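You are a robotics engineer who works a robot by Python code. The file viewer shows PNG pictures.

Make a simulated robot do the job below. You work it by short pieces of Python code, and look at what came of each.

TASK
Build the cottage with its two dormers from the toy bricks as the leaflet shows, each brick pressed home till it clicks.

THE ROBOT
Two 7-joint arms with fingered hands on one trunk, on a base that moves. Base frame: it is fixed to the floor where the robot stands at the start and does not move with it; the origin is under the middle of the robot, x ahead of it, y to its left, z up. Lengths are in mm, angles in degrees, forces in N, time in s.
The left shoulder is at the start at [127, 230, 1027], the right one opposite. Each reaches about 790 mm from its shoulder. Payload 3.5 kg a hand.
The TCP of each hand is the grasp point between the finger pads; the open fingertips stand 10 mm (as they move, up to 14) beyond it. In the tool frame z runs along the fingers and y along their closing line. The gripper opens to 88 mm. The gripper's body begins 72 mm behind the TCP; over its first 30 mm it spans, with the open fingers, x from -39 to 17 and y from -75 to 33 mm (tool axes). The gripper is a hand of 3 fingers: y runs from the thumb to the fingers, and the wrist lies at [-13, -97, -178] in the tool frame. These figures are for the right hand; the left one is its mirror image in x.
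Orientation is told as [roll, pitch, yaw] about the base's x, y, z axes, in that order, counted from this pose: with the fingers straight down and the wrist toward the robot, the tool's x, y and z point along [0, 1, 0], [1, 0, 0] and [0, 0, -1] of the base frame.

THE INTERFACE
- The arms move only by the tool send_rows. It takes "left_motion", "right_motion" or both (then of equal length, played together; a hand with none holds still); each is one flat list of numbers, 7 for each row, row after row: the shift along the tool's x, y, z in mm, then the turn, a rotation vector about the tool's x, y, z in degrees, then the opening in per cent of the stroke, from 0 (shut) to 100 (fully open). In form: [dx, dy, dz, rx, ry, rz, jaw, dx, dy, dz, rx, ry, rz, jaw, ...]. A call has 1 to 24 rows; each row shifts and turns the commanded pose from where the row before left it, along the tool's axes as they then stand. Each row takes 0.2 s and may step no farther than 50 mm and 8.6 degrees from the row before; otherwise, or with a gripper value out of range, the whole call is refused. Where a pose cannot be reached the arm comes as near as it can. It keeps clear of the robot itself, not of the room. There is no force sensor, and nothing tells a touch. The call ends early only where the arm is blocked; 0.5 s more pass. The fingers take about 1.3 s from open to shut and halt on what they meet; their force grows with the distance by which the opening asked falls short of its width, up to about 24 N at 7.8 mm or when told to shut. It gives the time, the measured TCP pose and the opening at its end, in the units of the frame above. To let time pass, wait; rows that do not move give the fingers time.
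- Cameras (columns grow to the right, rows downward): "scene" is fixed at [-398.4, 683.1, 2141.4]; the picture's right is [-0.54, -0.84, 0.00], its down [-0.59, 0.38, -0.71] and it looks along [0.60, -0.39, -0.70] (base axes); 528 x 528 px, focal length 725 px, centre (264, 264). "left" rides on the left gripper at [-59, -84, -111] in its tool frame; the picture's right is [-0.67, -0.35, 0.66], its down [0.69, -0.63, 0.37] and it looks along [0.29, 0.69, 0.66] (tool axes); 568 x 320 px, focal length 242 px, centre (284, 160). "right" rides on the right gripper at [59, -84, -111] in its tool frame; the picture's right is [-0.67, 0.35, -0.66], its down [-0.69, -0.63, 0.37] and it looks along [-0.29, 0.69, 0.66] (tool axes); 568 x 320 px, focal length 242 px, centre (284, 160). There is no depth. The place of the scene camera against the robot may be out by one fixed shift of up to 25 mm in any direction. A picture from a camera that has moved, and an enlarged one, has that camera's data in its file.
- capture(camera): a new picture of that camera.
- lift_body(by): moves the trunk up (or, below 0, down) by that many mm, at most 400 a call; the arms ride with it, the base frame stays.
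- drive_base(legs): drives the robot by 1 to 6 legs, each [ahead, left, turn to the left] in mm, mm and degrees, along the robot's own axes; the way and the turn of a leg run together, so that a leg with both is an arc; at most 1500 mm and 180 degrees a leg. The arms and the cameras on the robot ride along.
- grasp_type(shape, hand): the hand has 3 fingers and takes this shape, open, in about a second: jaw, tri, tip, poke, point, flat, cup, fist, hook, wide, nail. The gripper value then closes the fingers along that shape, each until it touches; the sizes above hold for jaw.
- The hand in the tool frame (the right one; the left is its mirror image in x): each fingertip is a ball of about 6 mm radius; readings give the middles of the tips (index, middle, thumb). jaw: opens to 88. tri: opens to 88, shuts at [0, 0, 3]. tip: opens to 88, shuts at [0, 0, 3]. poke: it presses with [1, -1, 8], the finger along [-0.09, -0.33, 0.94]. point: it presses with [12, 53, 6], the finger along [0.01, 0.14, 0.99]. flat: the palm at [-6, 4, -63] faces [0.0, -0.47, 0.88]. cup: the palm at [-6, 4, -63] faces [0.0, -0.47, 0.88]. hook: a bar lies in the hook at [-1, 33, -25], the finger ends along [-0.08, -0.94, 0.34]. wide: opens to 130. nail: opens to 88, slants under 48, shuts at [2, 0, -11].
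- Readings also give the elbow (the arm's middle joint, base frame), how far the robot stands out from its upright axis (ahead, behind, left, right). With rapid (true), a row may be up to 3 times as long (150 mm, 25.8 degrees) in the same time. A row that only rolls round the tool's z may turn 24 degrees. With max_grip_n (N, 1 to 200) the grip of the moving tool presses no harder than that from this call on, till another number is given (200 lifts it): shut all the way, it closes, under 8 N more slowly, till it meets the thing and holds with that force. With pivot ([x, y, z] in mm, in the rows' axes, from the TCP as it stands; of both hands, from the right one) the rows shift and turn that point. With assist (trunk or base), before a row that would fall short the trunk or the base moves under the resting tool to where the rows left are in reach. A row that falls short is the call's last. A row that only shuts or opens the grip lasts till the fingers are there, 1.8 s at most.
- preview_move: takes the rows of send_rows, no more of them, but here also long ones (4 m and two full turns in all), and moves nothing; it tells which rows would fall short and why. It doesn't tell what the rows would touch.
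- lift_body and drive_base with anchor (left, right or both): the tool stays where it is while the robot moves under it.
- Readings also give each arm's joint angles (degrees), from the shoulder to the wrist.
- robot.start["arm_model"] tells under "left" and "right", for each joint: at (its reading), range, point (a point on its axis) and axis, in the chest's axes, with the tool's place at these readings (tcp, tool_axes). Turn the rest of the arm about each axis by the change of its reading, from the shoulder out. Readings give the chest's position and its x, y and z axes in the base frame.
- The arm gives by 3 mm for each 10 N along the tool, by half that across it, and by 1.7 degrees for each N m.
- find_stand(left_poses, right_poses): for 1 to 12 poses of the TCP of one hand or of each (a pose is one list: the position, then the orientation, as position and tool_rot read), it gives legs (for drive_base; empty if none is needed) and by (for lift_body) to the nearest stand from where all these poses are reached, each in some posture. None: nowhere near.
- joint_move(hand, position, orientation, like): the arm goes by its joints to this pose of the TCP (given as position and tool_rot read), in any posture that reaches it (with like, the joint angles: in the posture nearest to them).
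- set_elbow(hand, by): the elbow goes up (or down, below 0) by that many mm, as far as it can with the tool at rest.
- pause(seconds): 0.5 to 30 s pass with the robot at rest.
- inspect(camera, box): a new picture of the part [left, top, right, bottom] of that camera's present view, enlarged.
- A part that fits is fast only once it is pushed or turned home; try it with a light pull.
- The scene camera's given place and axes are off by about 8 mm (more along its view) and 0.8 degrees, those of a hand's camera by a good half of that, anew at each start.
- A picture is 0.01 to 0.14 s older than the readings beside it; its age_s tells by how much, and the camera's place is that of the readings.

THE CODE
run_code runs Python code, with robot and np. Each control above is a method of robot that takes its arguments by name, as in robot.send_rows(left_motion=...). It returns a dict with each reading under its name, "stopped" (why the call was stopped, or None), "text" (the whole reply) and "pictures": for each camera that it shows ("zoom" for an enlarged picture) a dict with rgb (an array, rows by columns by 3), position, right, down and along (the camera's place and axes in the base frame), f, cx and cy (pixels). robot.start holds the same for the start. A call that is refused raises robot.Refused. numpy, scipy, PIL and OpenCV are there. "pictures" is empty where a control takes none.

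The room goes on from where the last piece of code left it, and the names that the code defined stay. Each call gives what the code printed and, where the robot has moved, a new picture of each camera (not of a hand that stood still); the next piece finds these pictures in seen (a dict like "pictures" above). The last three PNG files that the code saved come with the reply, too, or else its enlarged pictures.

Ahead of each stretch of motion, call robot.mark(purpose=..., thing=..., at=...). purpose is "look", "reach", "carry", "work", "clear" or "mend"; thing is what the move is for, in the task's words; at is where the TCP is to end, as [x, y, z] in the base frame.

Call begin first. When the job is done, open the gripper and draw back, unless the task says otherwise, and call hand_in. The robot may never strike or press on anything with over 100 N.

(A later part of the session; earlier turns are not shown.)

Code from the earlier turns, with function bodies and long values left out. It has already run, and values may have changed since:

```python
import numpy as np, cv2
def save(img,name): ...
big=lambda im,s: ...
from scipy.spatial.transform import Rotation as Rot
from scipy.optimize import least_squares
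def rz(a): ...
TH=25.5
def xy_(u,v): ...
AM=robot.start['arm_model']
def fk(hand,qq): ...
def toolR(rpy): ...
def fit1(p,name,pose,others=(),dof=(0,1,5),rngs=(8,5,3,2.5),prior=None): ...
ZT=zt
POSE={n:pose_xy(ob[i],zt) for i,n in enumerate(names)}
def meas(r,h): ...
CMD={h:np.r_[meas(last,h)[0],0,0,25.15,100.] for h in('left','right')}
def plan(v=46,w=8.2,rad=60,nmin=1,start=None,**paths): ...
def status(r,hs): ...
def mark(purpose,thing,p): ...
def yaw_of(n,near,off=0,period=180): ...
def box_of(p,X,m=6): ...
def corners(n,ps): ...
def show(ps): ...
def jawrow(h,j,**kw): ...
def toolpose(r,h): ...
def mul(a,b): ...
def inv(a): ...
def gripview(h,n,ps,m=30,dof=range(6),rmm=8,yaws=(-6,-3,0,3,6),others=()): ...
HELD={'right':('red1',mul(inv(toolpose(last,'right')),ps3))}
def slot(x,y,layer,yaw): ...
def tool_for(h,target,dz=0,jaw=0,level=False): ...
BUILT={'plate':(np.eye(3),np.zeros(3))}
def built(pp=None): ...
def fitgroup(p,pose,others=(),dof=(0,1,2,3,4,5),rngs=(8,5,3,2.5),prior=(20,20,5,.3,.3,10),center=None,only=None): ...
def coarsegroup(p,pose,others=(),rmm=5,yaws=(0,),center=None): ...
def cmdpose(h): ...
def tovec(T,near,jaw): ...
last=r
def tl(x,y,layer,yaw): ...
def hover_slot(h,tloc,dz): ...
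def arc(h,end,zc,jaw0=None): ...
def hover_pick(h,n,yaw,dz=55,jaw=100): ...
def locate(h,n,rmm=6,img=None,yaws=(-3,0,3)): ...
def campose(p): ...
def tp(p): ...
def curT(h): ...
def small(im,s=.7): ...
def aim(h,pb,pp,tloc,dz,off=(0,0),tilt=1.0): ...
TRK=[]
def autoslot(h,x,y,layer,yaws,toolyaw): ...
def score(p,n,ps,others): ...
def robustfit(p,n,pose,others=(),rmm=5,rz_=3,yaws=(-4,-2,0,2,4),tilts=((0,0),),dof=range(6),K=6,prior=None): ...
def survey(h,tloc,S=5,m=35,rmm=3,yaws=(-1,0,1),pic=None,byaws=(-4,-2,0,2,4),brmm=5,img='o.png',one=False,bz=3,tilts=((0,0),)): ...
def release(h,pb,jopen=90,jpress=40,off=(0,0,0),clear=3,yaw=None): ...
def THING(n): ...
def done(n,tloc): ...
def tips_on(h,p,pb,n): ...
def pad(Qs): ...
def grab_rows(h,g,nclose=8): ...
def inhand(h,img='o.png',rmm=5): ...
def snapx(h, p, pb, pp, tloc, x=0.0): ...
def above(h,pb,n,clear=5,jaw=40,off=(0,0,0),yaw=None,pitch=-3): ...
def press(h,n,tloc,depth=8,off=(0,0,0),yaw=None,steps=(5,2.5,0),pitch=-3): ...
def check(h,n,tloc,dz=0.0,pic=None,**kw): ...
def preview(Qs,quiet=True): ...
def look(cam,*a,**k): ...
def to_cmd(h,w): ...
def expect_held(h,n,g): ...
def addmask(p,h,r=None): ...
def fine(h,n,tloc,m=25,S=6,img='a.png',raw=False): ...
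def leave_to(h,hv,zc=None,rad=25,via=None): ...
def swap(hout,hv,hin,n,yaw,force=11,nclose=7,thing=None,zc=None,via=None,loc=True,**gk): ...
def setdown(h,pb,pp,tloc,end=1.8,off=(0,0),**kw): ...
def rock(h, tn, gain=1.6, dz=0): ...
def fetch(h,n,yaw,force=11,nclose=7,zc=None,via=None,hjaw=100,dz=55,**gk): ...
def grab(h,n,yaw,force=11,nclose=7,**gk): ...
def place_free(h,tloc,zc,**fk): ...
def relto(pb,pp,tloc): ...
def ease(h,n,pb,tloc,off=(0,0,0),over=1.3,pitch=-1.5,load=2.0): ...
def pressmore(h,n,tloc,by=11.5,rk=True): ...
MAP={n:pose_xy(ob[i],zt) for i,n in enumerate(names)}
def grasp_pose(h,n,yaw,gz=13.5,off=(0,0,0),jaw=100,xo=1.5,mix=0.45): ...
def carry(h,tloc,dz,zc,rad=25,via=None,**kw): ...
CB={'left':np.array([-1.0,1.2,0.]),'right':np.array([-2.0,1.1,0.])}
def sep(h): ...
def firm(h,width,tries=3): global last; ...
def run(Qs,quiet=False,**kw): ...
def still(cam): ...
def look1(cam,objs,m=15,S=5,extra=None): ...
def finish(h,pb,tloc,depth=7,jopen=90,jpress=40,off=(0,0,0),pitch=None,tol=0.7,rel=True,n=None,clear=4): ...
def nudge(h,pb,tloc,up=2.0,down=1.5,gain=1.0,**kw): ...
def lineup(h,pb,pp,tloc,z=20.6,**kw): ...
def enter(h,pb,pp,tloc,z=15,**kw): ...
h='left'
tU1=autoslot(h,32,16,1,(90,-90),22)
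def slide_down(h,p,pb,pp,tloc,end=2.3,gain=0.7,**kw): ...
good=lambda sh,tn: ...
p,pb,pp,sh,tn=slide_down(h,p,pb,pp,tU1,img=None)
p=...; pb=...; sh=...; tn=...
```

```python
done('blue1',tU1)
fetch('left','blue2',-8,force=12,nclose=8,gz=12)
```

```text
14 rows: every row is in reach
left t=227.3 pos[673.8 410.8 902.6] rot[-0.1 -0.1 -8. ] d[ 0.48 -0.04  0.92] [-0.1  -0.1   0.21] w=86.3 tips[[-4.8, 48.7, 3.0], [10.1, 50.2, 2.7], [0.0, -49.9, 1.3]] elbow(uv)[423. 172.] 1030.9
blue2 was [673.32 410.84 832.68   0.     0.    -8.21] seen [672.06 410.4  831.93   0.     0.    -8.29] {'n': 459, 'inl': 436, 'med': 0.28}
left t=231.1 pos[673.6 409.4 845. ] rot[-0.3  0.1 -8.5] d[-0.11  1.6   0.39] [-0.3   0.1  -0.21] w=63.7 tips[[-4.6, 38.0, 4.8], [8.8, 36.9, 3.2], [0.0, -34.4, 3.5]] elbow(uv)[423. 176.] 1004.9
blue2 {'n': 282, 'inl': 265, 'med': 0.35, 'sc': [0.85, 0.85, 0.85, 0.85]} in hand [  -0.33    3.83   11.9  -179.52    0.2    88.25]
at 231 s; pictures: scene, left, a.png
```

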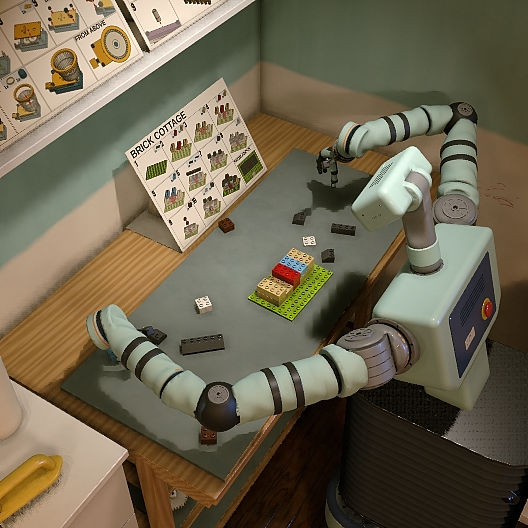

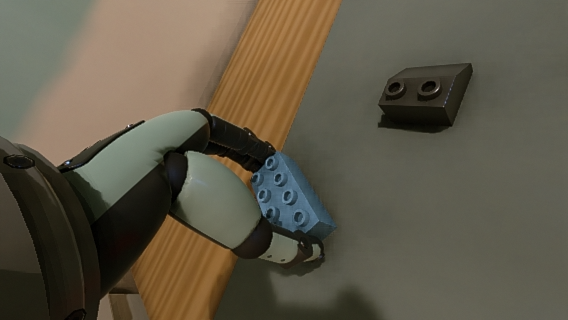

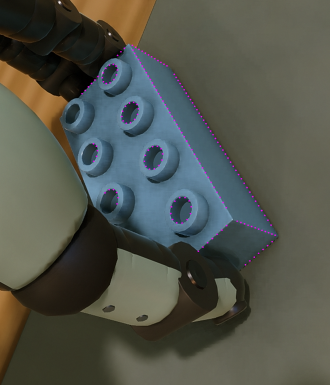

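```python
def enter(h,pb,pp,tloc,z=15,gain=0.75,**kw):
    sh=relto(pb,pp,tloc)[0]; z0=sh[2]
    run({h:np.array([aim(h,pb,pp,tloc,zz,off=(1-gain)*sh[:2],tilt=0.3) for zz in(max(z0-0.7,19.8),17.7,z)])},quiet=True)
    p,pb,pp=survey(h,tloc,rmm=3,one=True,brmm=2,byaws=(-1,0,1),bz=4,tilts=((0,0),(3,0),(-3,0)),**kw); return (p,pb,pp)+relto(pb,pp,tloc)
tU2=autoslot(h,-32,16,1,(90,-90),22)
p,pb,pp=carry(h,tU2,28,ZT+84,img=None)
p,pb,pp,sh,tn=lineup(h,pb,pp,tU2,img=None)
p,pb,pp,sh,tn=enter(h,pb,pp,tU2,img='a.png')
if sh[2]<16 and abs(tn[1])<2:
    p,pb,pp,sh,tn=slide_down(h,p,pb,pp,tU2,img='a.png')
    if good(sh,tn): p,pb,sh,tn=finish(h,pb,tU2)
```

```text
13 rows: every row is in reach
left t=234.7 pos[622.4  -5.7 899.7] rot[ 0.1  0.2 20.5] d[-0.27  0.82  1.47] [ 0.1   0.2  -0.03] w=63.1 tips[[-4.6, 38.0, 4.8], [8.8, 36.9, 3.2], [0.0, -34.4, 3.5]] elbow(uv)[510.  32.] 1116.6
blue2 {'n': 271, 'inl': 251, 'med': 0.4, 'sc': [0.81, 0.81, 0.81, 0.81]} in hand [ -0.66   3.81  11.67 179.79  -0.18  88.85]
plate [621.65 -40.32 832.02  -0.19   0.15 -67.68] {'n': 957, 'inl': 799, 'med': 0.49} T-cmd [-2.01  1.07 -0.63]
>> vs slot: shift [-0.01 -0.12 28.21] turn [-0.28 -0.23 -0.72]
blue2 {'n': 276, 'inl': 253, 'med': 0.43, 'sc': [0.81, 0.81, 0.81, 0.81]} in hand [ -0.6    3.88  11.72 179.85  -0.09  88.91]
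plate [622.76 -40.64 831.05  -0.3    0.09 -67.66] {'n': 924, 'inl': 776, 'med': 0.46} T-cmd [-0.6   0.48 -1.55]
>> vs slot: shift [ 0.33  0.17 20.67] turn [ 0.19  0.23 -0.27]
blue2 {'n': 238, 'inl': 208, 'med': 0.45, 'sc': [0.78, 0.78, 0.78, 0.78]} in hand [  -0.34    3.38   12.32 -177.23   -0.21   88.38]
plate [621.71 -38.93 832.7   -0.27   0.18 -67.49] {'n': 849, 'inl': 728, 'med': 0.47} T-cmd [-1.61  2.15  0.01]
>> vs slot: shift [-0.21 -0.31 14.25] turn [-0.02  3.23  0.57]
at 237 s; pictures: scene, left, a.png
```

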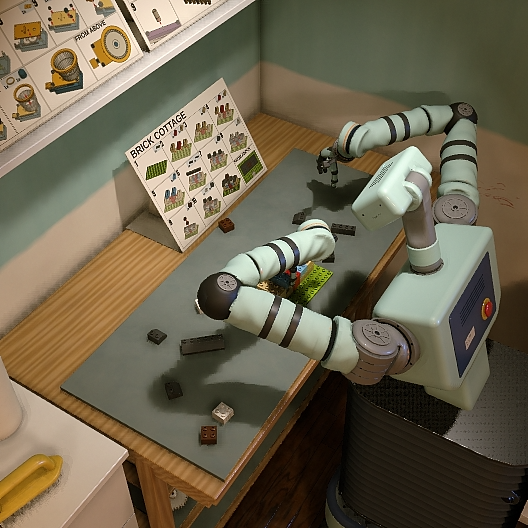

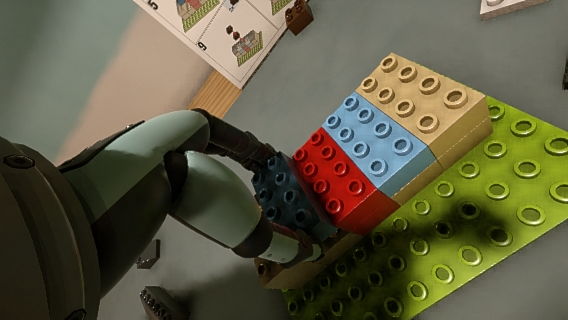

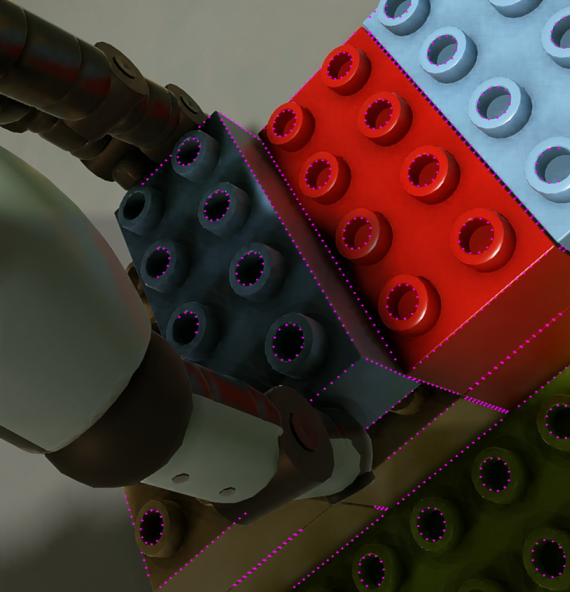

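```python
p,pb,pp,sh,tn=slide_down(h,p,pb,pp,tU2,img='a.png')
if good(sh,tn): p,pb,sh,tn=finish(h,pb,tU2)
```

```text
blue2 {'n': 219, 'inl': 190, 'med': 0.34, 'sc': [0.8, 0.8, 0.8, 0.8]} in hand [  -0.42    3.2    11.72 -178.14   -0.63   88.22]
plate [621.57 -38.91 834.    -0.17   0.23 -67.29] {'n': 777, 'inl': 664, 'med': 0.47} T-cmd [-0.64  2.43  2.65]
>> vs slot: shift [0.34 1.09 4.22] turn [-0.11  0.06 -0.03]
plate [621.67 -37.85 832.46  -0.3    0.26 -67.33] {'n': 856, 'inl': 741, 'med': 0.49}
>> blue2 {'n': 308, 'inl': 272, 'med': 0.4, 'sc': [0.81, 0.81, 0.81, 0.81]} vs slot: shift [-0.2   0.    3.61] turn [-0.48  1.02  0.06]
left t=242.1 pos[628.5  -6.7 891.4] rot[-0.2 -0.2 21. ] d[ 2.56 -0.25 12.97] [-0.2  -0.2   0.03] w=36.1 tips[[-4.3, 23.2, 2.7], [9.2, 22.8, 2.8], [1.3, -25.7, 2.0]] elbow(uv)[515.  27.] 1109.6
plate [620.81 -39.62 832.31  -0.13   0.17 -67.29] {'n': 839, 'inl': 711, 'med': 0.52}
>> blue2 {'n': 286, 'inl': 241, 'med': 0.47, 'sc': [0.75, 0.75, 0.75, 0.75]} vs slot: shift [-0.33  0.31 -0.1 ] turn [ 0.01  1.48 -0.13]
tips in brick frame (z over its top): [[24.0, -6.7, 10.3], [24.0, 6.8, 9.7], [-24.7, 0.2, 10.6]] T-cmd [-0.52  0.87 10.84]
at 242 s; pictures: scene, left, a.png
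```

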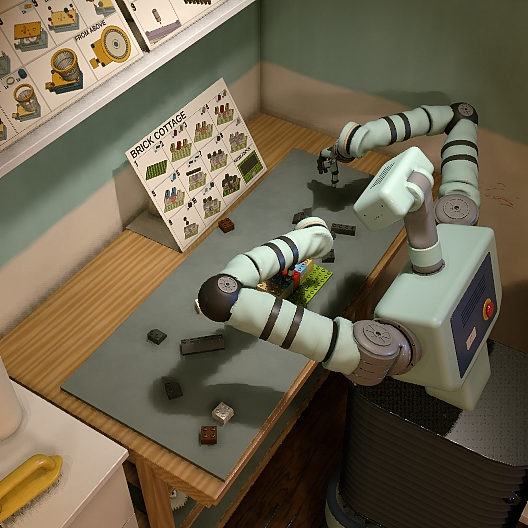

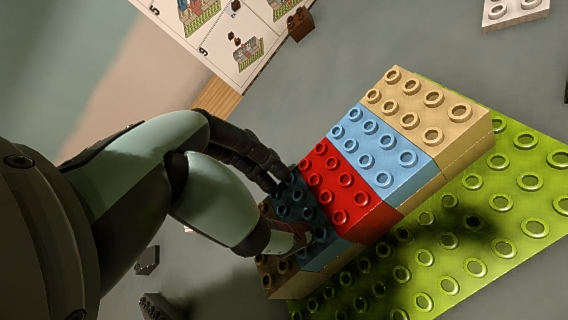

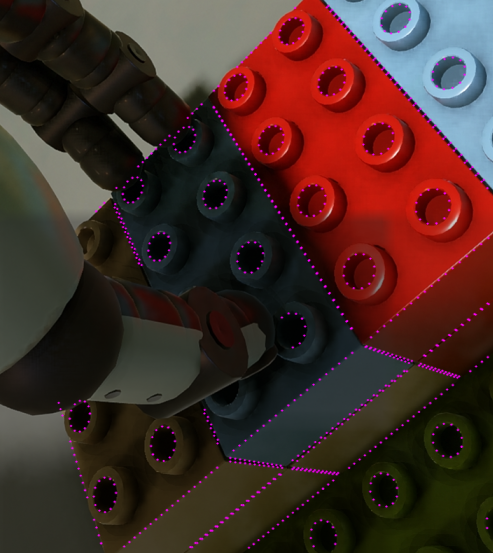

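```python
done('blue2',tU2)
hvL=hover_pick('left','sl6',yaw_of('sl6',68)); hvR=hover_pick('right','sl4',yaw_of('sl4',-45,off=90),jaw=62)
print(hvL,hvR)
QL=leave_to('left',hvL); QR=plan(right=[hvR],nmin=len(QL))['right']
Qs=pad({'left':QL,'right':QR})
r=preview({k:np.vstack([Q,Q[-1]-[0,0,58,0,0,0,0]]) for k,Q in Qs.items()}); print(r['text'])
save(np.zeros((8,8,3),np.uint8),'a.png')
```

```text
[574.02 237.77 901.68   0.     0.    67.83 100.  ] [ 715.72 -276.08  901.68    0.      0.    -45.05   62.  ]
9 rows: right hand would fall short: row 7, 8, 9 (row 7: joint 1, 7 at its end (1 is at the shoulder); short by 7.0 mm and 2.0 degrees; another posture of the arm reaches the last pose; with assist the robot looks for a place from which the rows are in reach)
right hand would fall short: row 7, 8, 9 (row 7: joint 1, 7 at its end (1 is at the shoulder); short by 7.0 mm and 2.0 degrees; another posture of the arm reaches the last pose; with assist the robot looks for a place from which the rows are in reach)
left fingertips at the last pose, as now bent (base frame): [[588.0, 258.0, 842.0], [575.0, 263.0, 842.0], [564.0, 216.0, 843.0]]
right fingertips at the last pose, as now bent (base frame): [[741.0, -296.0, 841.0], [731.0, -305.0, 841.0], [691.0, -252.0, 841.0]]
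at 242 s; pictures: scene, a.png
```

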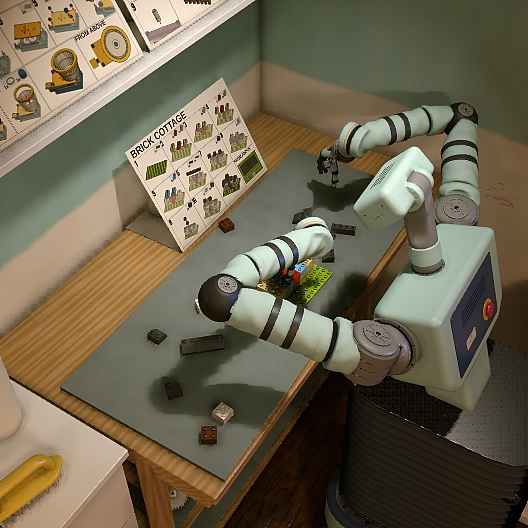

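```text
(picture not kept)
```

```python
def ik_margin(hand,pos,rpy,shift=(0,0,0),q0=None):
    Cp=np.array(last['chest position'])+np.r_[xy_(*shift[:2]),shift[2]]; Ca=np.array(last['chest axes']).T
    pt=Ca.T@(np.array(pos)-Cp); Rt=Ca.T@toolR(rpy); rg=np.array(AM[hand]['range']); mid=rg.mean(1); half=(rg[:,1]-rg[:,0])/2
    def f(q_):
        p_,Rm,_=fk(hand,q_); m=half-np.abs(q_-mid)
        return np.r_[(p_-pt),np.degrees(Rot.from_matrix(Rm@Rt.T).as_rotvec())*3,np.exp(-m/12)*3]
    q0=np.array(last[hand+'_joint angles'] if q0 is None else q0)
    s=least_squares(f,np.clip(q0,rg[:,0]+1,rg[:,1]-1),bounds=(rg[:,0],rg[:,1]),max_nfev=60); m=half-np.abs(s.x-mid)
    return np.linalg.norm(s.fun[:6]),m.min(),int(m.argmin())+1,s.x
def tpos(n): return np.r_[MAP[n][1][:2],ZT+10]
jobs=[('right','sl4',tpos('sl4'),-70.6),('right','s2',tpos('s2'),-58.2),('right','s3',tpos('s3'),-71.1),('right','s1Y',tpos('s1'),-79.5),('right','s1X',tpos('s1'),10.5),('right','brown1',tpos('brown1'),-25),('right','wplate',tpos('wplate'),36.3),
('right','putX+64',np.r_[xy_(545,-364),ZT+55],87),('right','putX0',np.r_[xy_(545,-300),ZT+55],87),('right','step',np.r_[xy_(497,-300),ZT+15],87),('right','putY',np.r_[xy_(577,-348),ZT+55],-3),('right','dormY',np.r_[xy_(545,-332),ZT+75],-3),
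('left','sl6',tpos('sl6'),42.3),('left','s4',tpos('s4'),-3.7),('left','s5X',tpos('s5'),-38.6),('left','s5Y',tpos('s5'),51.4),('left','white1',tpos('white1'),-35),('left','white2',tpos('white2'),-96),('left','brown2',tpos('brown2'),-57),
('left','putX-64',np.r_[xy_(545,-236),ZT+55],-93),('left','putX+32',np.r_[xy_(545,-332),ZT+55],-93),('left','dormY',np.r_[xy_(545,-268),ZT+75],-3)]
for hh,n,pos,yw in jobs:
    print(hh,n.ljust(8),[ '%4.1f/%3.0f(j%d)'%ik_margin(hh,pos,[0,0,yw+TH],sft)[:3] for sft in((0,0,0),(-50,0,0),(-80,0,0))])
print(last['right_joint angles'],last['left_joint angles'])
```

```text
right sl4      ['18.3/  0(j3)', ' 3.6/  0(j3)', ' 0.4/  1(j7)']
right s2       [' 3.6/  0(j1)', ' 0.3/  3(j7)', ' 0.2/  5(j7)']
right s3       [' 0.2/  5(j7)', ' 0.1/ 10(j7)', ' 0.0/ 14(j7)']
right s1Y      ['20.9/  0(j2)', ' 0.2/  3(j4)', ' 0.1/  9(j4)']
right s1X      ['19.9/  0(j2)', ' 0.1/  5(j2)', ' 0.1/ 11(j2)']
right brown1   [' 0.0/ 55(j7)', ' 0.0/ 55(j4)', ' 0.0/ 37(j4)']
right wplate   [' 0.0/ 10(j4)', ' 0.0/ 21(j4)', ' 0.0/ 28(j4)']
right putX+64  [' 0.0/ 21(j4)', ' 0.0/ 32(j4)', ' 0.0/ 37(j5)']
right putX0    [' 0.0/ 25(j4)', ' 0.0/ 37(j4)', ' 0.0/ 43(j5)']
right step     [' 0.0/ 15(j4)', ' 0.0/ 25(j4)', ' 0.0/ 32(j4)']
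right putY     [' 0.0/ 15(j4)', ' 0.0/ 25(j4)', ' 0.0/ 31(j4)']
right dormY    [' 0.0/ 12(j4)', ' 0.0/ 21(j4)', ' 0.0/ 27(j4)']
left sl6      [' 0.0/ 14(j4)', ' 0.0/ 26(j4)', ' 0.0/ 33(j7)']
left s4       [' 0.0/ 38(j4)', ' 0.0/ 52(j4)', ' 0.0/ 61(j4)']
left s5X      [' 0.0/ 30(j5)', ' 0.0/ 37(j5)', ' 0.0/ 35(j5)']
left s5Y      [' 0.0/ 16(j4)', ' 0.0/ 28(j4)', ' 0.0/ 35(j4)']
left white1   [' 0.0/ 32(j4)', ' 0.0/ 45(j4)', ' 0.0/ 54(j4)']
left white2   [' 0.2/  4(j5)', ' 1.9/  0(j5)', '10.6/  0(j5)']
left brown2   [' 0.0/ 10(j2)', ' 0.0/ 15(j5)', ' 0.1/ 12(j5)']
left putX-64  [' 0.0/ 23(j4)', ' 0.0/ 34(j4)', ' 0.0/ 34(j5)']
left putX+32  [' 0.0/ 30(j4)', ' 0.0/ 41(j5)', ' 0.0/ 38(j5)']
left dormY    [' 0.0/ 10(j4)', ' 0.0/ 19(j4)', ' 0.0/ 25(j4)']
[109.1, 97.1, -75.1, 128.0, 107.4, -108.5, 125.7] [120.0, 51.3, -79.1, 131.5, 102.8, -107.8, 138.8]
at 242 s; pictures: none, as the robot has not moved
```

```python
jobs+=[('left','white2b',tpos('white2'),-6.4),('left','brown2b',tpos('brown2'),33)]
for hh,n,pos,yw in jobs:
    print(hh,n.ljust(8),[ '%4.1f/%3.0f(j%d)'%ik_margin(hh,pos,[0,0,yw+TH],sft)[:3] for sft in((-105,0,0),(-90,50,0),(-105,50,0),(-90,90,0))])
```

```text
right sl4      [' 0.2/  3(j7)', ' 0.3/  3(j7)', ' 0.2/  5(j7)', ' 0.1/  7(j7)']
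right s2       [' 0.1/  7(j7)', ' 0.3/  4(j7)', ' 0.2/  5(j7)', ' 0.3/  4(j7)']
right s3       [' 0.0/ 17(j7)', ' 0.0/ 18(j7)', ' 0.0/ 20(j7)', ' 0.0/ 20(j7)']
right s1Y      [' 0.2/  5(j7)', ' 0.0/ 15(j4)', ' 0.0/ 18(j4)', ' 0.0/ 19(j4)']
right s1X      [' 0.0/ 16(j4)', ' 0.0/ 13(j2)', ' 0.0/ 15(j2)', ' 0.0/ 13(j2)']
right brown1   [' 4.7/ 10(j4)', ' 0.0/ 39(j4)', ' 0.0/ 24(j4)', ' 0.0/ 43(j4)']
right wplate   [' 0.0/ 34(j4)', ' 0.0/ 31(j4)', ' 0.0/ 35(j4)', ' 0.0/ 33(j4)']
right putX+64  [' 0.0/ 36(j5)', ' 0.0/ 32(j5)', ' 0.0/ 32(j5)', ' 0.0/ 29(j5)']
right putX0    [' 0.0/ 41(j5)', ' 0.0/ 38(j5)', ' 0.0/ 36(j5)', ' 0.0/ 34(j5)']
right step     [' 0.0/ 38(j4)', ' 0.0/ 30(j4)', ' 0.0/ 34(j4)', ' 0.0/ 29(j4)']
right putY     [' 0.0/ 37(j4)', ' 0.0/ 28(j4)', ' 0.0/ 31(j4)', ' 0.0/ 25(j4)']
right dormY    [' 0.0/ 32(j4)', ' 0.0/ 23(j4)', ' 0.0/ 27(j4)', ' 0.0/ 20(j4)']
left sl6      [' 0.0/ 37(j7)', ' 0.0/ 28(j7)', ' 0.0/ 30(j7)', ' 0.0/ 25(j7)']
left s4       [' 0.0/ 70(j4)', ' 0.0/ 62(j4)', ' 0.0/ 67(j4)', ' 0.0/ 62(j4)']
left s5X      [' 0.0/ 33(j5)', ' 0.0/ 40(j5)', ' 0.0/ 40(j5)', ' 0.0/ 42(j4)']
left s5Y      [' 0.0/ 41(j4)', ' 0.0/ 34(j4)', ' 0.0/ 37(j7)', ' 0.0/ 29(j7)']
left white1   [' 0.0/ 62(j4)', ' 0.0/ 58(j4)', ' 0.0/ 63(j4)', ' 0.0/ 60(j4)']
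left white2   [' 0.2/  5(j5)', ' 0.1/  9(j5)', ' 0.1/ 10(j5)', ' 0.0/ 13(j5)']
left brown2   [' 0.1/  8(j5)', ' 0.0/ 16(j5)', ' 0.0/ 14(j5)', ' 0.0/ 21(j5)']
left putX-64  [' 0.0/ 34(j5)', ' 0.0/ 36(j5)', ' 0.0/ 36(j5)', ' 0.0/ 38(j5)']
left putX+32  [' 0.0/ 38(j5)', ' 0.0/ 39(j5)', ' 0.0/ 38(j5)', ' 0.0/ 39(j5)']
left dormY    [' 0.0/ 30(j4)', ' 0.0/ 34(j4)', ' 0.0/ 37(j4)', ' 0.0/ 40(j4)']
left white2b  [' 0.0/ 18(j4)', ' 0.1/ 10(j4)', ' 0.0/ 13(j4)', ' 0.1/  7(j4)']
left brown2b  [' 0.0/ 17(j4)', ' 0.1/ 10(j4)', ' 0.0/ 13(j4)', ' 0.1/  7(j4)']
at 242 s; pictures: none, as the robot has not moved
```

```python
dv=np.r_[xy_(-100,55),0]
pre=hvL.copy(); pre[:3]-=dv
QL=leave_to('left',pre); r=preview({'left':QL})
assert 'every row' in r['text']
mark('reach','2x6 roof slope',hvL); run({'left':QL})
b0=np.array(last['robot x, y, heading']); m0={k:meas(last,k)[0] for k in CMD}
last=robot.drive_base(legs=[[-100,55,0]]); b1=np.array(last['robot x, y, heading']); print(b0,b1,last['stopped'])
for k in CMD:
    Rm=rz(b1[2]-b0[2]); CMD[k][:2]=b1[:2]+Rm[:2,:2]@(CMD[k][:2]-b0[:2]); CMD[k][5]+=b1[2]-b0[2]
status(last,CMD)
last=robot.grasp_type(shape='wide',hand='left'); CMD['left'][6]=100; status(last,['left'])
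locate('left','sl6',img='a.png')
```

```text
8 rows: every row is in reach
left t=244.7 pos[688.2 230.  901.8] rot[ 0.2  0.  67.6] d[ 0.25 -1.17  0.12] [ 0.2   0.   -0.23] w=88.0 tips[[-6.7, 50.4, 1.9], [9.9, 49.4, 3.4], [-0.2, -50.4, 1.0]] elbow(uv)[479.  96.] 1107.9
[ 228.7 -225.    25.1] [ 116.2 -218.2   24.9] None
left t=246.5 pos[576.7 237.2 902.4] rot[ 0.3  0.  67.6] d[-0.34  0.83  0.72] [ 0.3   0.   -0.03] w=88.0 tips[[-6.7, 50.4, 1.9], [9.9, 49.4, 3.4], [-0.2, -50.4, 1.0]] elbow(uv)[379. 152.] 1105.5
right t=246.5 pos[ 719.7 -293.3  926.5] rot[ 0.   0.4 -9.6] d[ 1.65  3.71 -1.18] [0.  0.4 0.1] w=54.0 tips[[4.1, 32.8, 2.9], [-8.6, 33.0, 3.0], [-0.7, -33.0, 3.6]] elbow(uv)[ 248. -749.] 1103.0
left t=247.4 pos[576.2 238.  902.6] rot[ 0.2  0.  67.6] d[-0.84  1.63  0.92] [ 0.2   0.   -0.03] w=128.2 tips[[-5.0, 69.9, -11.0], [10.4, 70.0, -9.9], [1.3, -69.8, -11.8]] elbow(uv)[379. 152.] 1105.5
sl6 was [ 574.02  237.77  832.68    0.      0.   -112.17] seen [ 574.61  239.98  832.31    0.      0.   -112.19] {'n': 488, 'inl': 440, 'med': 0.43}
at 247 s; pictures: scene, right, left, a.png
```

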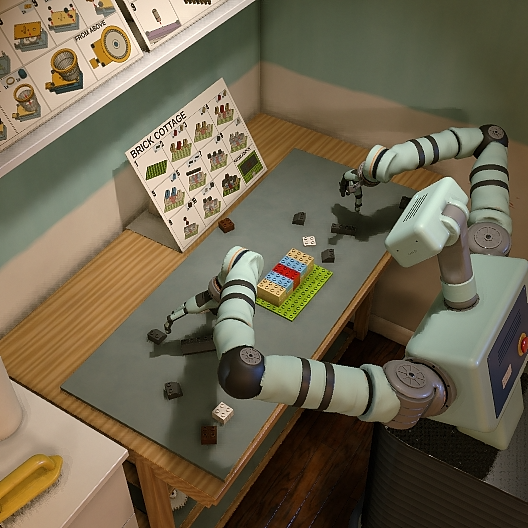

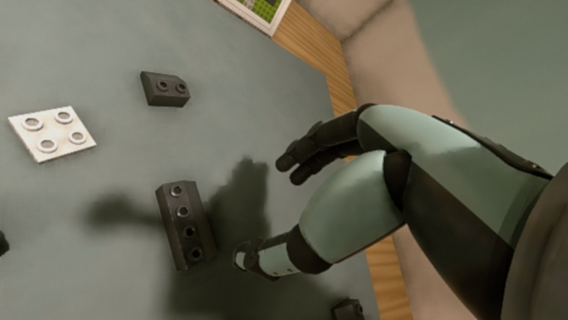

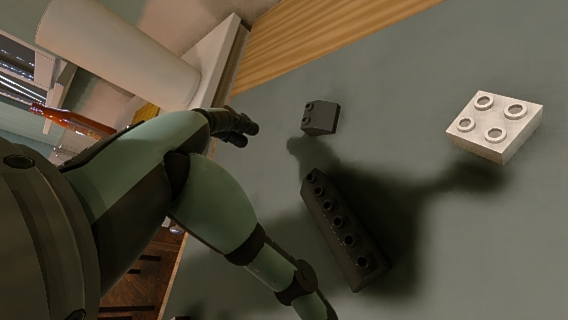

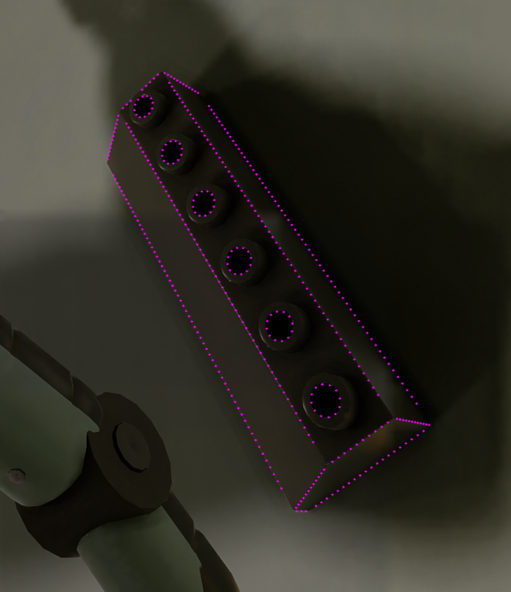

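```python
g=grasp_pose('left','sl6',yaw_of('sl6',68),gz=9.5,off=(0,3.5,0),jaw=90,mix=0.3); expect_held('left','sl6',g)
QL=grab_rows('left',g,8); hvR=hover_pick('right','sl4',yaw_of('sl4',-45,off=90),jaw=62); hvR[:2]-=[1.5,3]
Qs=pad({'left':QL,'right':plan(right=[hvR],nmin=8)['right']})
r=preview({'right':np.vstack([Qs['right'][:8],hvR+[0,0,-62,0,4,0,0]])}); assert 'every row' in r['text']
r=preview(Qs); assert 'every row' in r['text']
mark('reach','2x6 roof slope',g); run(Qs,max_grip_n=12); inhand('left',img='a.png')
```

```text
9 rows: every row is in reach
12 rows: every row is in reach
left t=250.3 pos[580.4 237.2 843.8] rot[ 0.2  0.1 67.6] d[-0.03  1.91  1.64] [ 0.2   0.1  -0.21] w=93.0 tips[[-5.3, 52.4, 1.6], [10.0, 51.2, 3.0], [-0.4, -53.7, 0.3]] elbow(uv)[392. 151.] 1080.2
right t=250.3 pos[ 714.5 -275.5  899.4] rot[ -0.3   0.1 -45.1] d[ 0.28  3.58 -2.28] [-0.3   0.1  -0.05] w=54.5 tips[[4.1, 32.8, 2.9], [-8.6, 33.0, 3.0], [-0.7, -33.0, 3.6]] elbow(uv)[ 312. -692.] 1147.9
sl6 {'n': 361, 'inl': 339, 'med': 0.3, 'sc': [0.81, 0.81, 0.81, 0.81]} in hand [   3.35    1.55    9.24 -179.94   -0.18  -90.95]
at 250 s; pictures: scene, right, left, a.png
```

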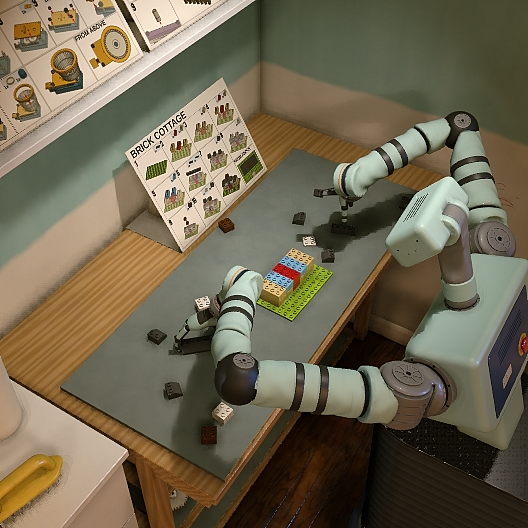

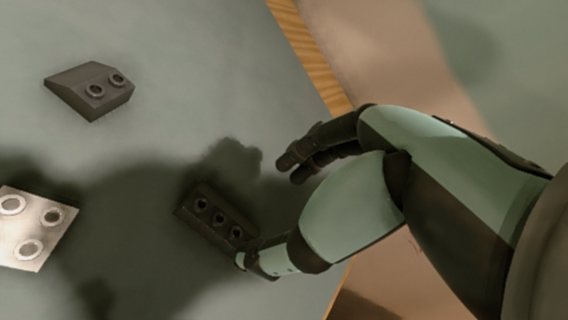

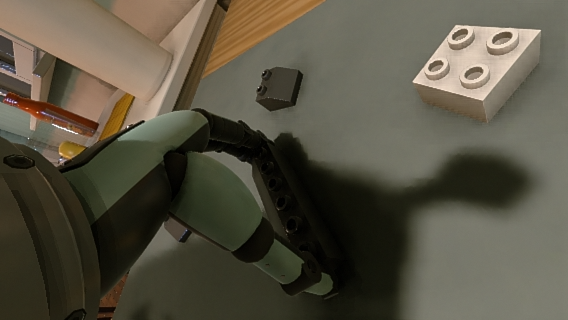

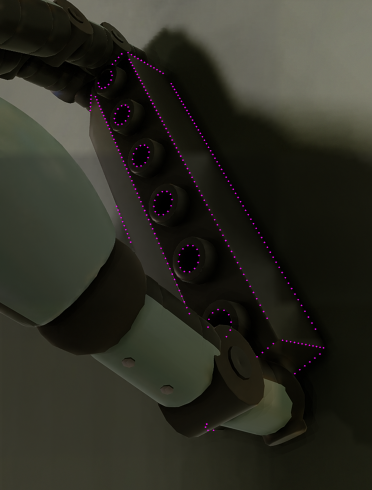

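```python
h='left'; tS6=tl(-32,32,2,180); CB['left']=np.array([-1.0,2.0,0.3])
p,pb,pp=carry(h,tS6,12,ZT+80,img='a.png')
```

```text
20 rows: every row is in reach
left t=255.3 pos[633.2   0.5 900.1] rot[ -0.2   0.1 -68. ] d[-2.09  0.05  1.64] [-0.2   0.1   0.24] w=91.9 tips[[-4.5, 50.7, 0.9], [8.5, 50.8, 3.5], [-0.8, -55.1, -1.5]] elbow(uv)[439.  60.] 1002.7
sl6 {'n': 384, 'inl': 334, 'med': 0.38, 'sc': [0.74, 0.74, 0.74, 0.74]} in hand [  3.98   0.51   9.89 177.52  -0.09 -90.55]
plate [619.84 -40.98 832.29   0.05   0.08 -67.37] {'n': 1604, 'inl': 1322, 'med': 0.52} T-cmd [-1.76  1.78 -0.91]
>> vs slot: shift [-2.18  1.26 10.44] turn [ 2.27  0.09 -0.24]
at 255 s; pictures: scene, left, a.png
```

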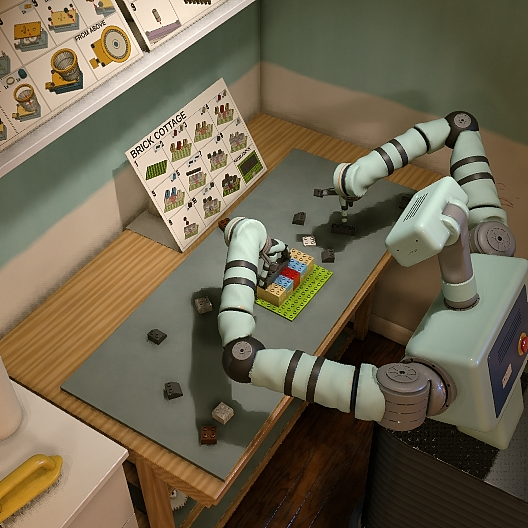

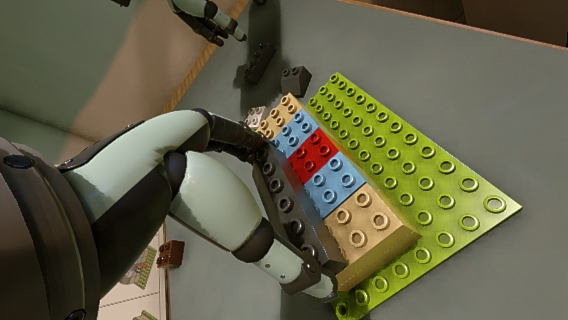

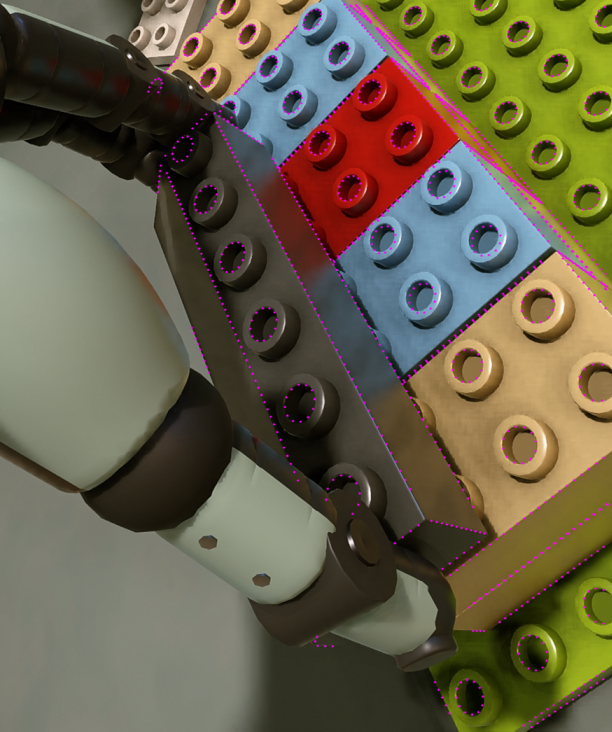

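```python
def audit(p,pp,ns=None,extra=()):
    objs=built(pp)
    for n,ps in objs:
        if n=='plate' or(ns and n not in ns): continue
        s=fit1(p,n,ps,objs+list(extra),dof=(2,3,4),rngs=(9,6,4,2.5,2.5),prior=[1,1,5,3,3,1])
        if s is None or s[1]['n']<40: continue
        sh,tn=relto(s[0],pp,BUILT[n]); print(n.ljust(7),'dz %.2f'%sh[2],'tilt',tn[:2],s[1])
audit(p,pp,extra=[('sl6',pb)])
im=(255*(p['rgb']/255.)**0.8).astype(np.uint8); save(big(im[150:700,380:],1.8),'a.png')
```

```text
red1    dz 4.31 tilt [ 0.34 -4.75] {'n': 49, 'inl': 46, 'med': 0.41}
tanE    dz 1.56 tilt [ 0.36 -4.76] {'n': 47, 'inl': 46, 'med': 0.42}
tanA    dz -0.25 tilt [ 0.01 -1.28] {'n': 61, 'inl': 55, 'med': 0.24}
red2    dz 0.86 tilt [ 0.21 -1.41] {'n': 205, 'inl': 155, 'med': 0.51}
tanD    dz -0.16 tilt [0.05 0.27] {'n': 206, 'inl': 175, 'med': 0.59}
tanB    dz -0.02 tilt [-0.01  0.14] {'n': 148, 'inl': 135, 'med': 0.32}
blue1   dz -0.02 tilt [0.02 0.71] {'n': 234, 'inl': 225, 'med': 0.31}
blue2   dz 0.19 tilt [-0.06  1.45] {'n': 234, 'inl': 221, 'med': 0.38}
at 255 s; pictures: a.png
```

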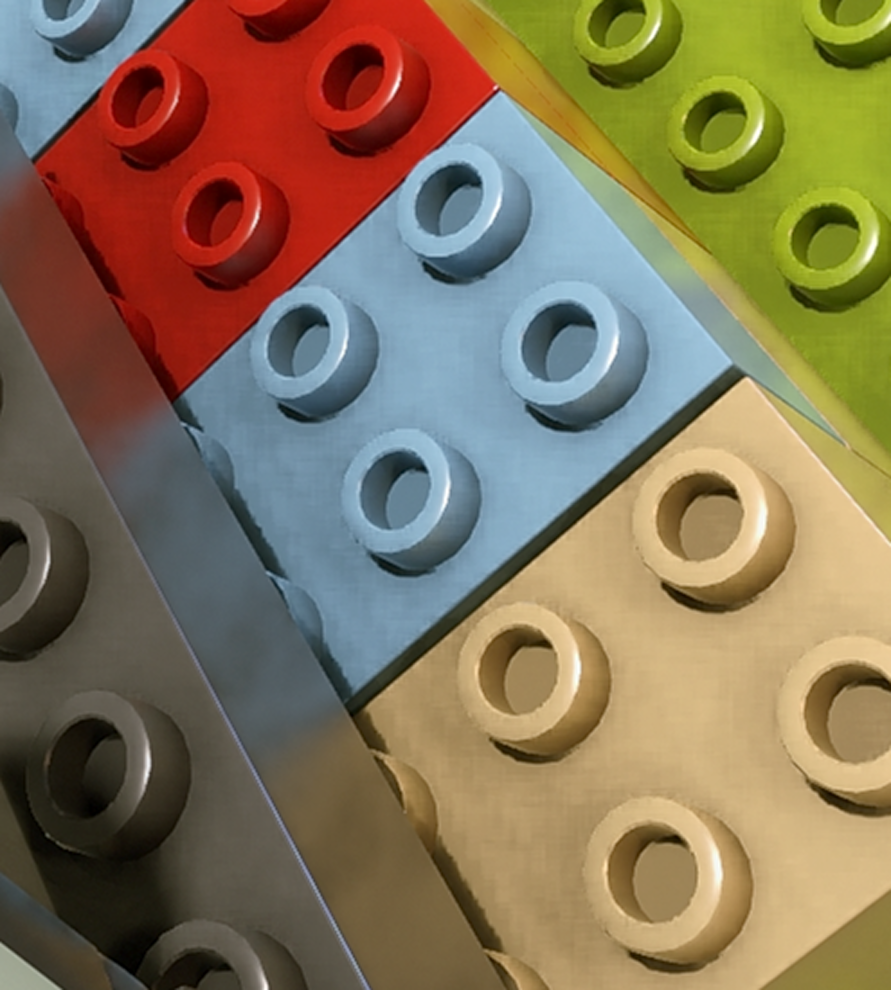

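```python
def setdown(h,pb,pp,tloc,end=2.2,gain=0.85,**kw):
    sh=relto(pb,pp,tloc)[0]; z0=sh[2]; zs=[max(6.5,z0-4),5.2,end]; off=(1-gain)*np.clip(sh[:2],-1,1)
    run({h:np.array([aim(h,pb,pp,tloc,z,off=off,tilt=0.85) for z in zs])},quiet=True)
    p,pb,pp=survey(h,tloc,rmm=3,one=True,brmm=2.5,byaws=(-1,0,1),bz=3,**kw); return (p,pb,pp)+relto(pb,pp,tloc)
p,pb,pp,sh,tn=setdown(h,pb,pp,tS6,img='a.png'); status(last,[h])
```

```text
sl6 {'n': 380, 'inl': 332, 'med': 0.39, 'sc': [0.73, 0.73, 0.73, 0.73]} in hand [  3.73   0.38   9.85 177.85   0.15 -91.05]
plate [618.77 -40.57 832.05   0.03   0.17 -67.25] {'n': 1436, 'inl': 1186, 'med': 0.51} T-cmd [-3.02  3.12  1.16]
>> vs slot: shift [-1.24  0.16  4.52] turn [0.15 0.24 0.32]
left t=256.4 pos[633.6  -0.1 891.8] rot[ -2.    0.1 -68.2] d[-1.76  1.61  1.46] [-0.07  0.2  -0.21] w=91.9 tips[[-4.5, 50.7, 0.9], [9.2, 49.9, 3.9], [-0.6, -55.5, -1.1]] elbow(uv)[436.  56.] 1001.3
at 256 s; pictures: scene, left, a.png
```

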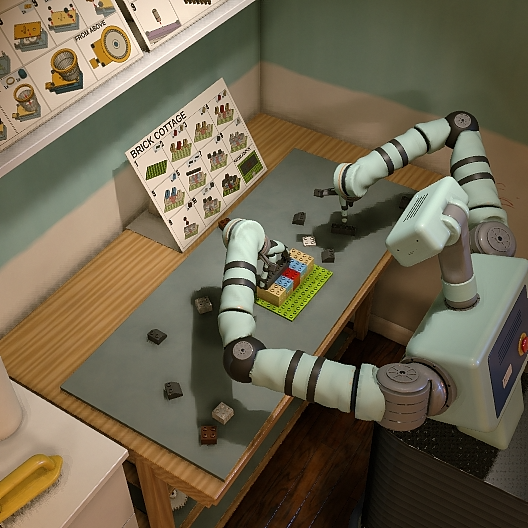

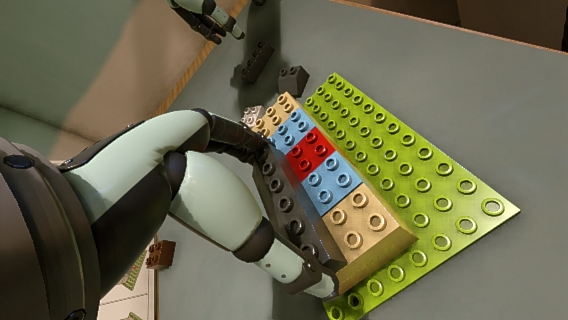

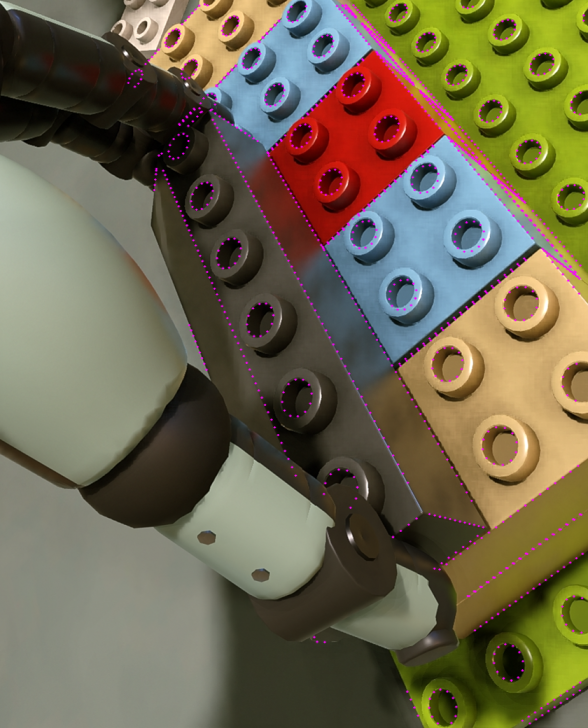

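```python
p,pb,sh,tn=nudge(h,pb,tS6,up=1.5,down=2.0,gain=0.9)
```

```text
left t=256.8 pos[633.6  -0.2 891.8] rot[ -2.    0.2 -68.2] d[-2.06  2.55  1.96] [0.   0.42 0.11] w=91.9 tips[[-4.5, 50.7, 0.9], [9.2, 49.9, 3.9], [-0.6, -55.5, -1.1]] elbow(uv)[441.  56.] 1002.9
sl6 {'n': 382, 'inl': 330, 'med': 0.36, 'sc': [0.75, 0.75, 0.75, 0.75]} in hand [  3.68   0.22   9.76 177.79   0.25 -91.1 ]
plate [618.75 -40.54 832.06   0.09   0.11 -67.24] {'n': 1475, 'inl': 1195, 'med': 0.52} T-cmd [-3.32  4.11  1.59]
>> vs slot: shift [-1.26  0.16  4.53] turn [0.15 0.46 0.37]
at 257 s; pictures: scene, a.png
```

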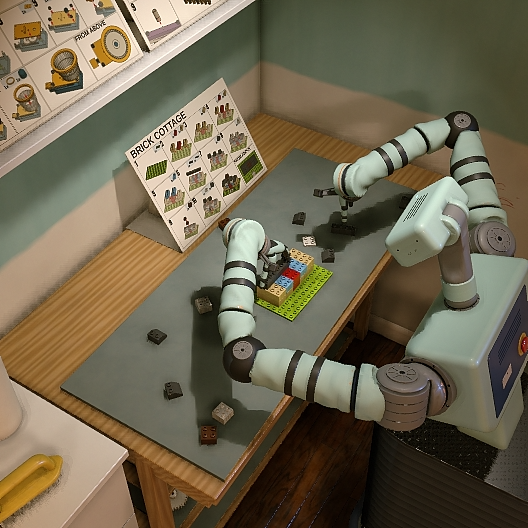

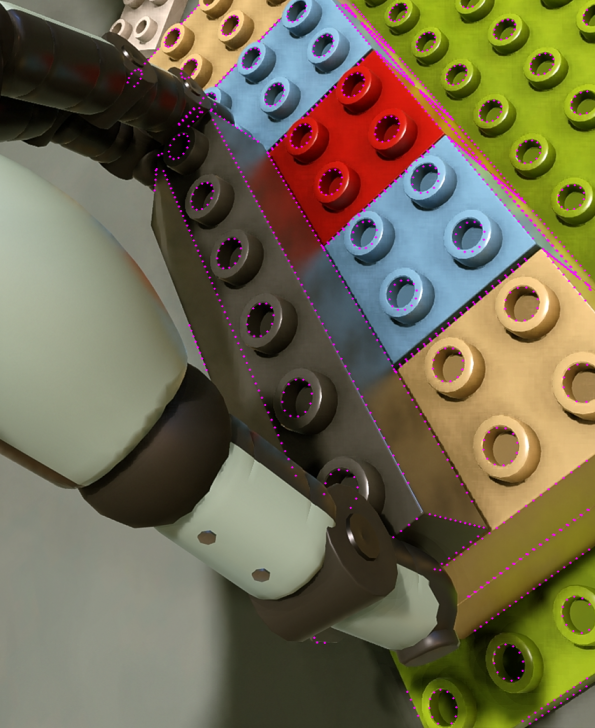

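```python
ex=POSE['plate'][0][:,0]
q1=CMD[h].copy(); q1[:3]+=-0.5*ex+[0,0,4.5]; q2=q1.copy(); q2[2]-=3.8
run({h:np.array([q1,q1,q2])})
p,pb,pp=survey(h,tS6,rmm=3,one=True,brmm=2.5,byaws=(-1,0,1),bz=3,img='a.png'); sh,tn=relto(pb,pp,tS6)
```

```text
left t=257.8 pos[633.8  -0.6 891.8] rot[ -2.    0.2 -68.1] d[-1.66  1.69  1.26] [0.   0.42 0.21] w=91.9 tips[[-4.5, 50.7, 0.9], [9.2, 49.9, 3.9], [0.1, -54.6, -1.3]] elbow(uv)[441.  54.] 1004.6
sl6 {'n': 377, 'inl': 337, 'med': 0.36, 'sc': [0.74, 0.74, 0.74, 0.59]} in hand [  3.87   0.36   9.91 177.55   0.24 -90.59]
plate [619.38 -39.43 832.66   0.06   0.12 -67.34] {'n': 1502, 'inl': 1222, 'med': 0.53} T-cmd [-2.16  4.41  1.56]
>> vs slot: shift [-0.73  0.43  4.46] turn [ 0.4   0.42 -0.12]
at 258 s; pictures: scene, a.png
```

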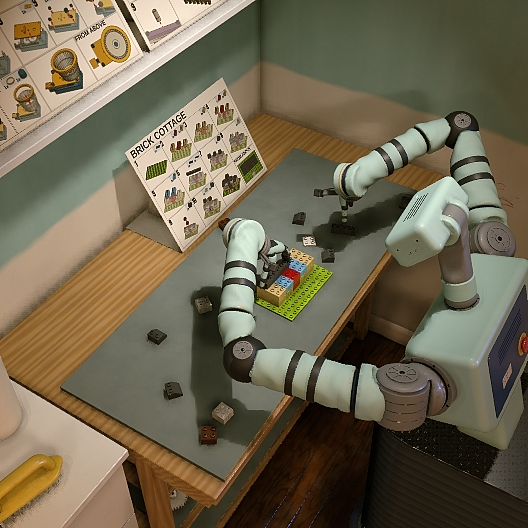

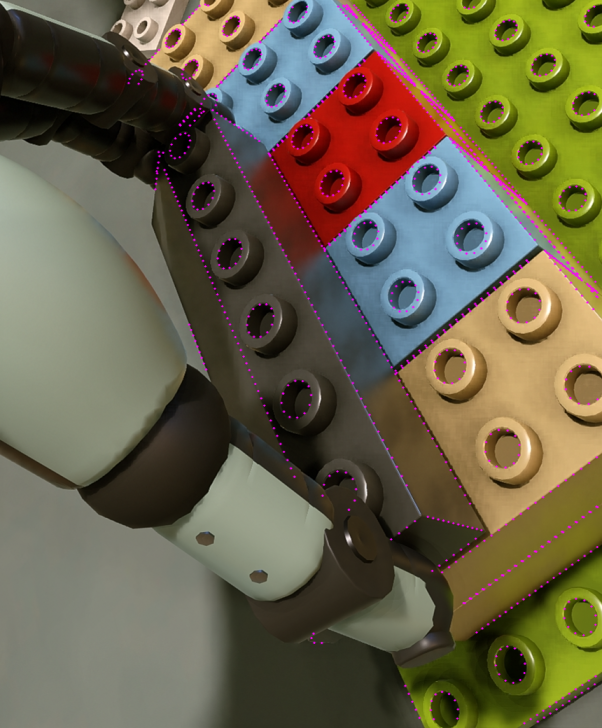

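```python
n=HELD.pop(h)[0]; OS=(0,3.5,0); o1=CMD[h].copy(); o1[6]=92
up=above(h,pb,n,clear=6,jaw=92,off=OS,pitch=0); m=o1.copy(); m[2]=(o1[2]+2*up[2])/3; m[3:6]=(o1[3:6]+up[3:6])/2
mark('work',THING(n),up-[0,0,14,0,0,0,0])
run({h:np.array([o1,m,up])},quiet=True)
last=robot.grasp_type(shape='jaw',hand=h); CMD[h][6]=100
jawrow(h,40)
p,pb,sh,tn=check(h,n,tS6,dz=3.5,img='a.png'); tips_on(h,p,pb,n)
```

```text
left t=262.5 pos[634.2  -1.4 920.6] rot[ -0.4   0.  -68.1] d[-0.42  1.79  2.24] [-0.4   0.    0.21] w=35.0 tips[[-4.0, 23.0, 2.5], [8.9, 23.3, 2.7], [-0.3, -22.9, 1.5]] elbow(uv)[439.  54.] 1016.1
plate [620.02 -40.53 831.63   0.01   0.2  -67.36] {'n': 1572, 'inl': 1307, 'med': 0.56}
>> sl6 {'n': 399, 'inl': 357, 'med': 0.36, 'sc': [0.7, 0.7, 0.61, 0.61]} vs slot: shift [-0.67  0.61  4.56] turn [ 0.33  0.77 -0.16]
tips in brick frame (z over its top): [[-22.5, 8.4, 15.6], [-22.9, -4.5, 15.2], [23.4, 4.2, 15.9]] T-cmd [-0.97  3.48 -0.81]
at 263 s; pictures: scene, left, a.png
```

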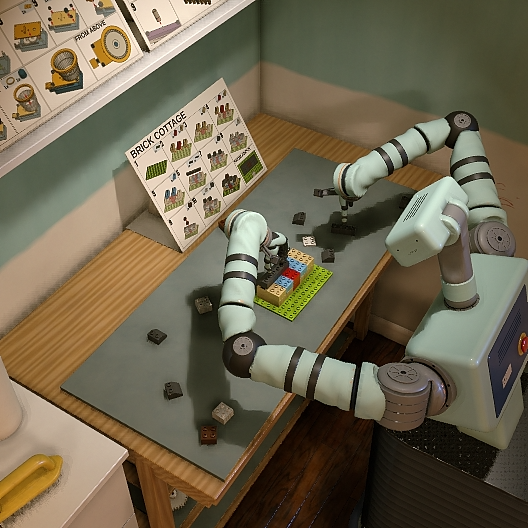

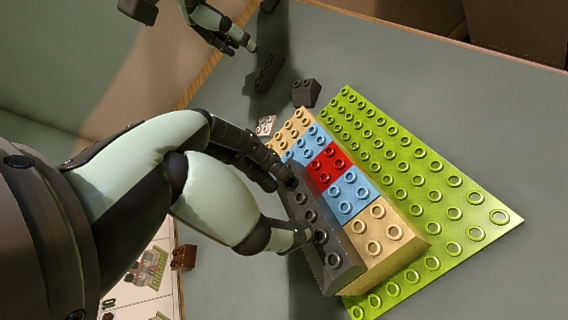

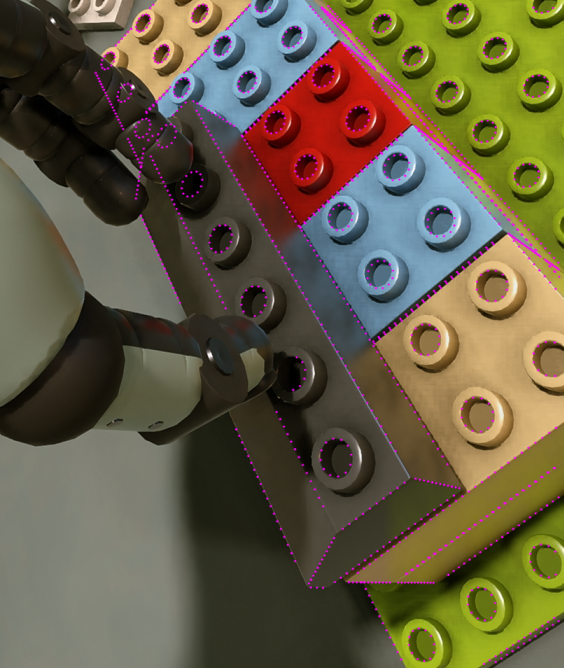

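```python
ease(h,n,pb,tS6,off=OS,pitch=0,load=3.0)
p,pb,sh,tn=check(h,n,tS6,dz=3.5,img='a.png'); tips_on(h,p,pb,n)
```

```text
left t=263.4 pos[633.2  -2.9 914.6] rot[ -0.3   0.  -68.1] d[-0.81  1.7   3.16] [-0.3   0.    0.21] w=35.9 tips[[-4.0, 23.0, 2.5], [9.3, 23.8, 2.9], [0.1, -25.1, 1.9]] elbow(uv)[441.  59.] 1012.1
plate [618.8  -40.64 832.25   0.02   0.09 -67.44] {'n': 1463, 'inl': 1203, 'med': 0.55}
>> sl6 {'n': 384, 'inl': 339, 'med': 0.36, 'sc': [0.7, 0.7, 0.7, 0.5]} vs slot: shift [0.25 0.08 4.41] turn [4.19 0.35 0.04]
tips in brick frame (z over its top): [[-23.3, 7.5, 10.3], [-24.3, -5.7, 8.9], [24.7, 2.7, 10.3]] T-cmd [-2.38  2.91  0.87]
at 263 s; pictures: scene, left, a.png
```

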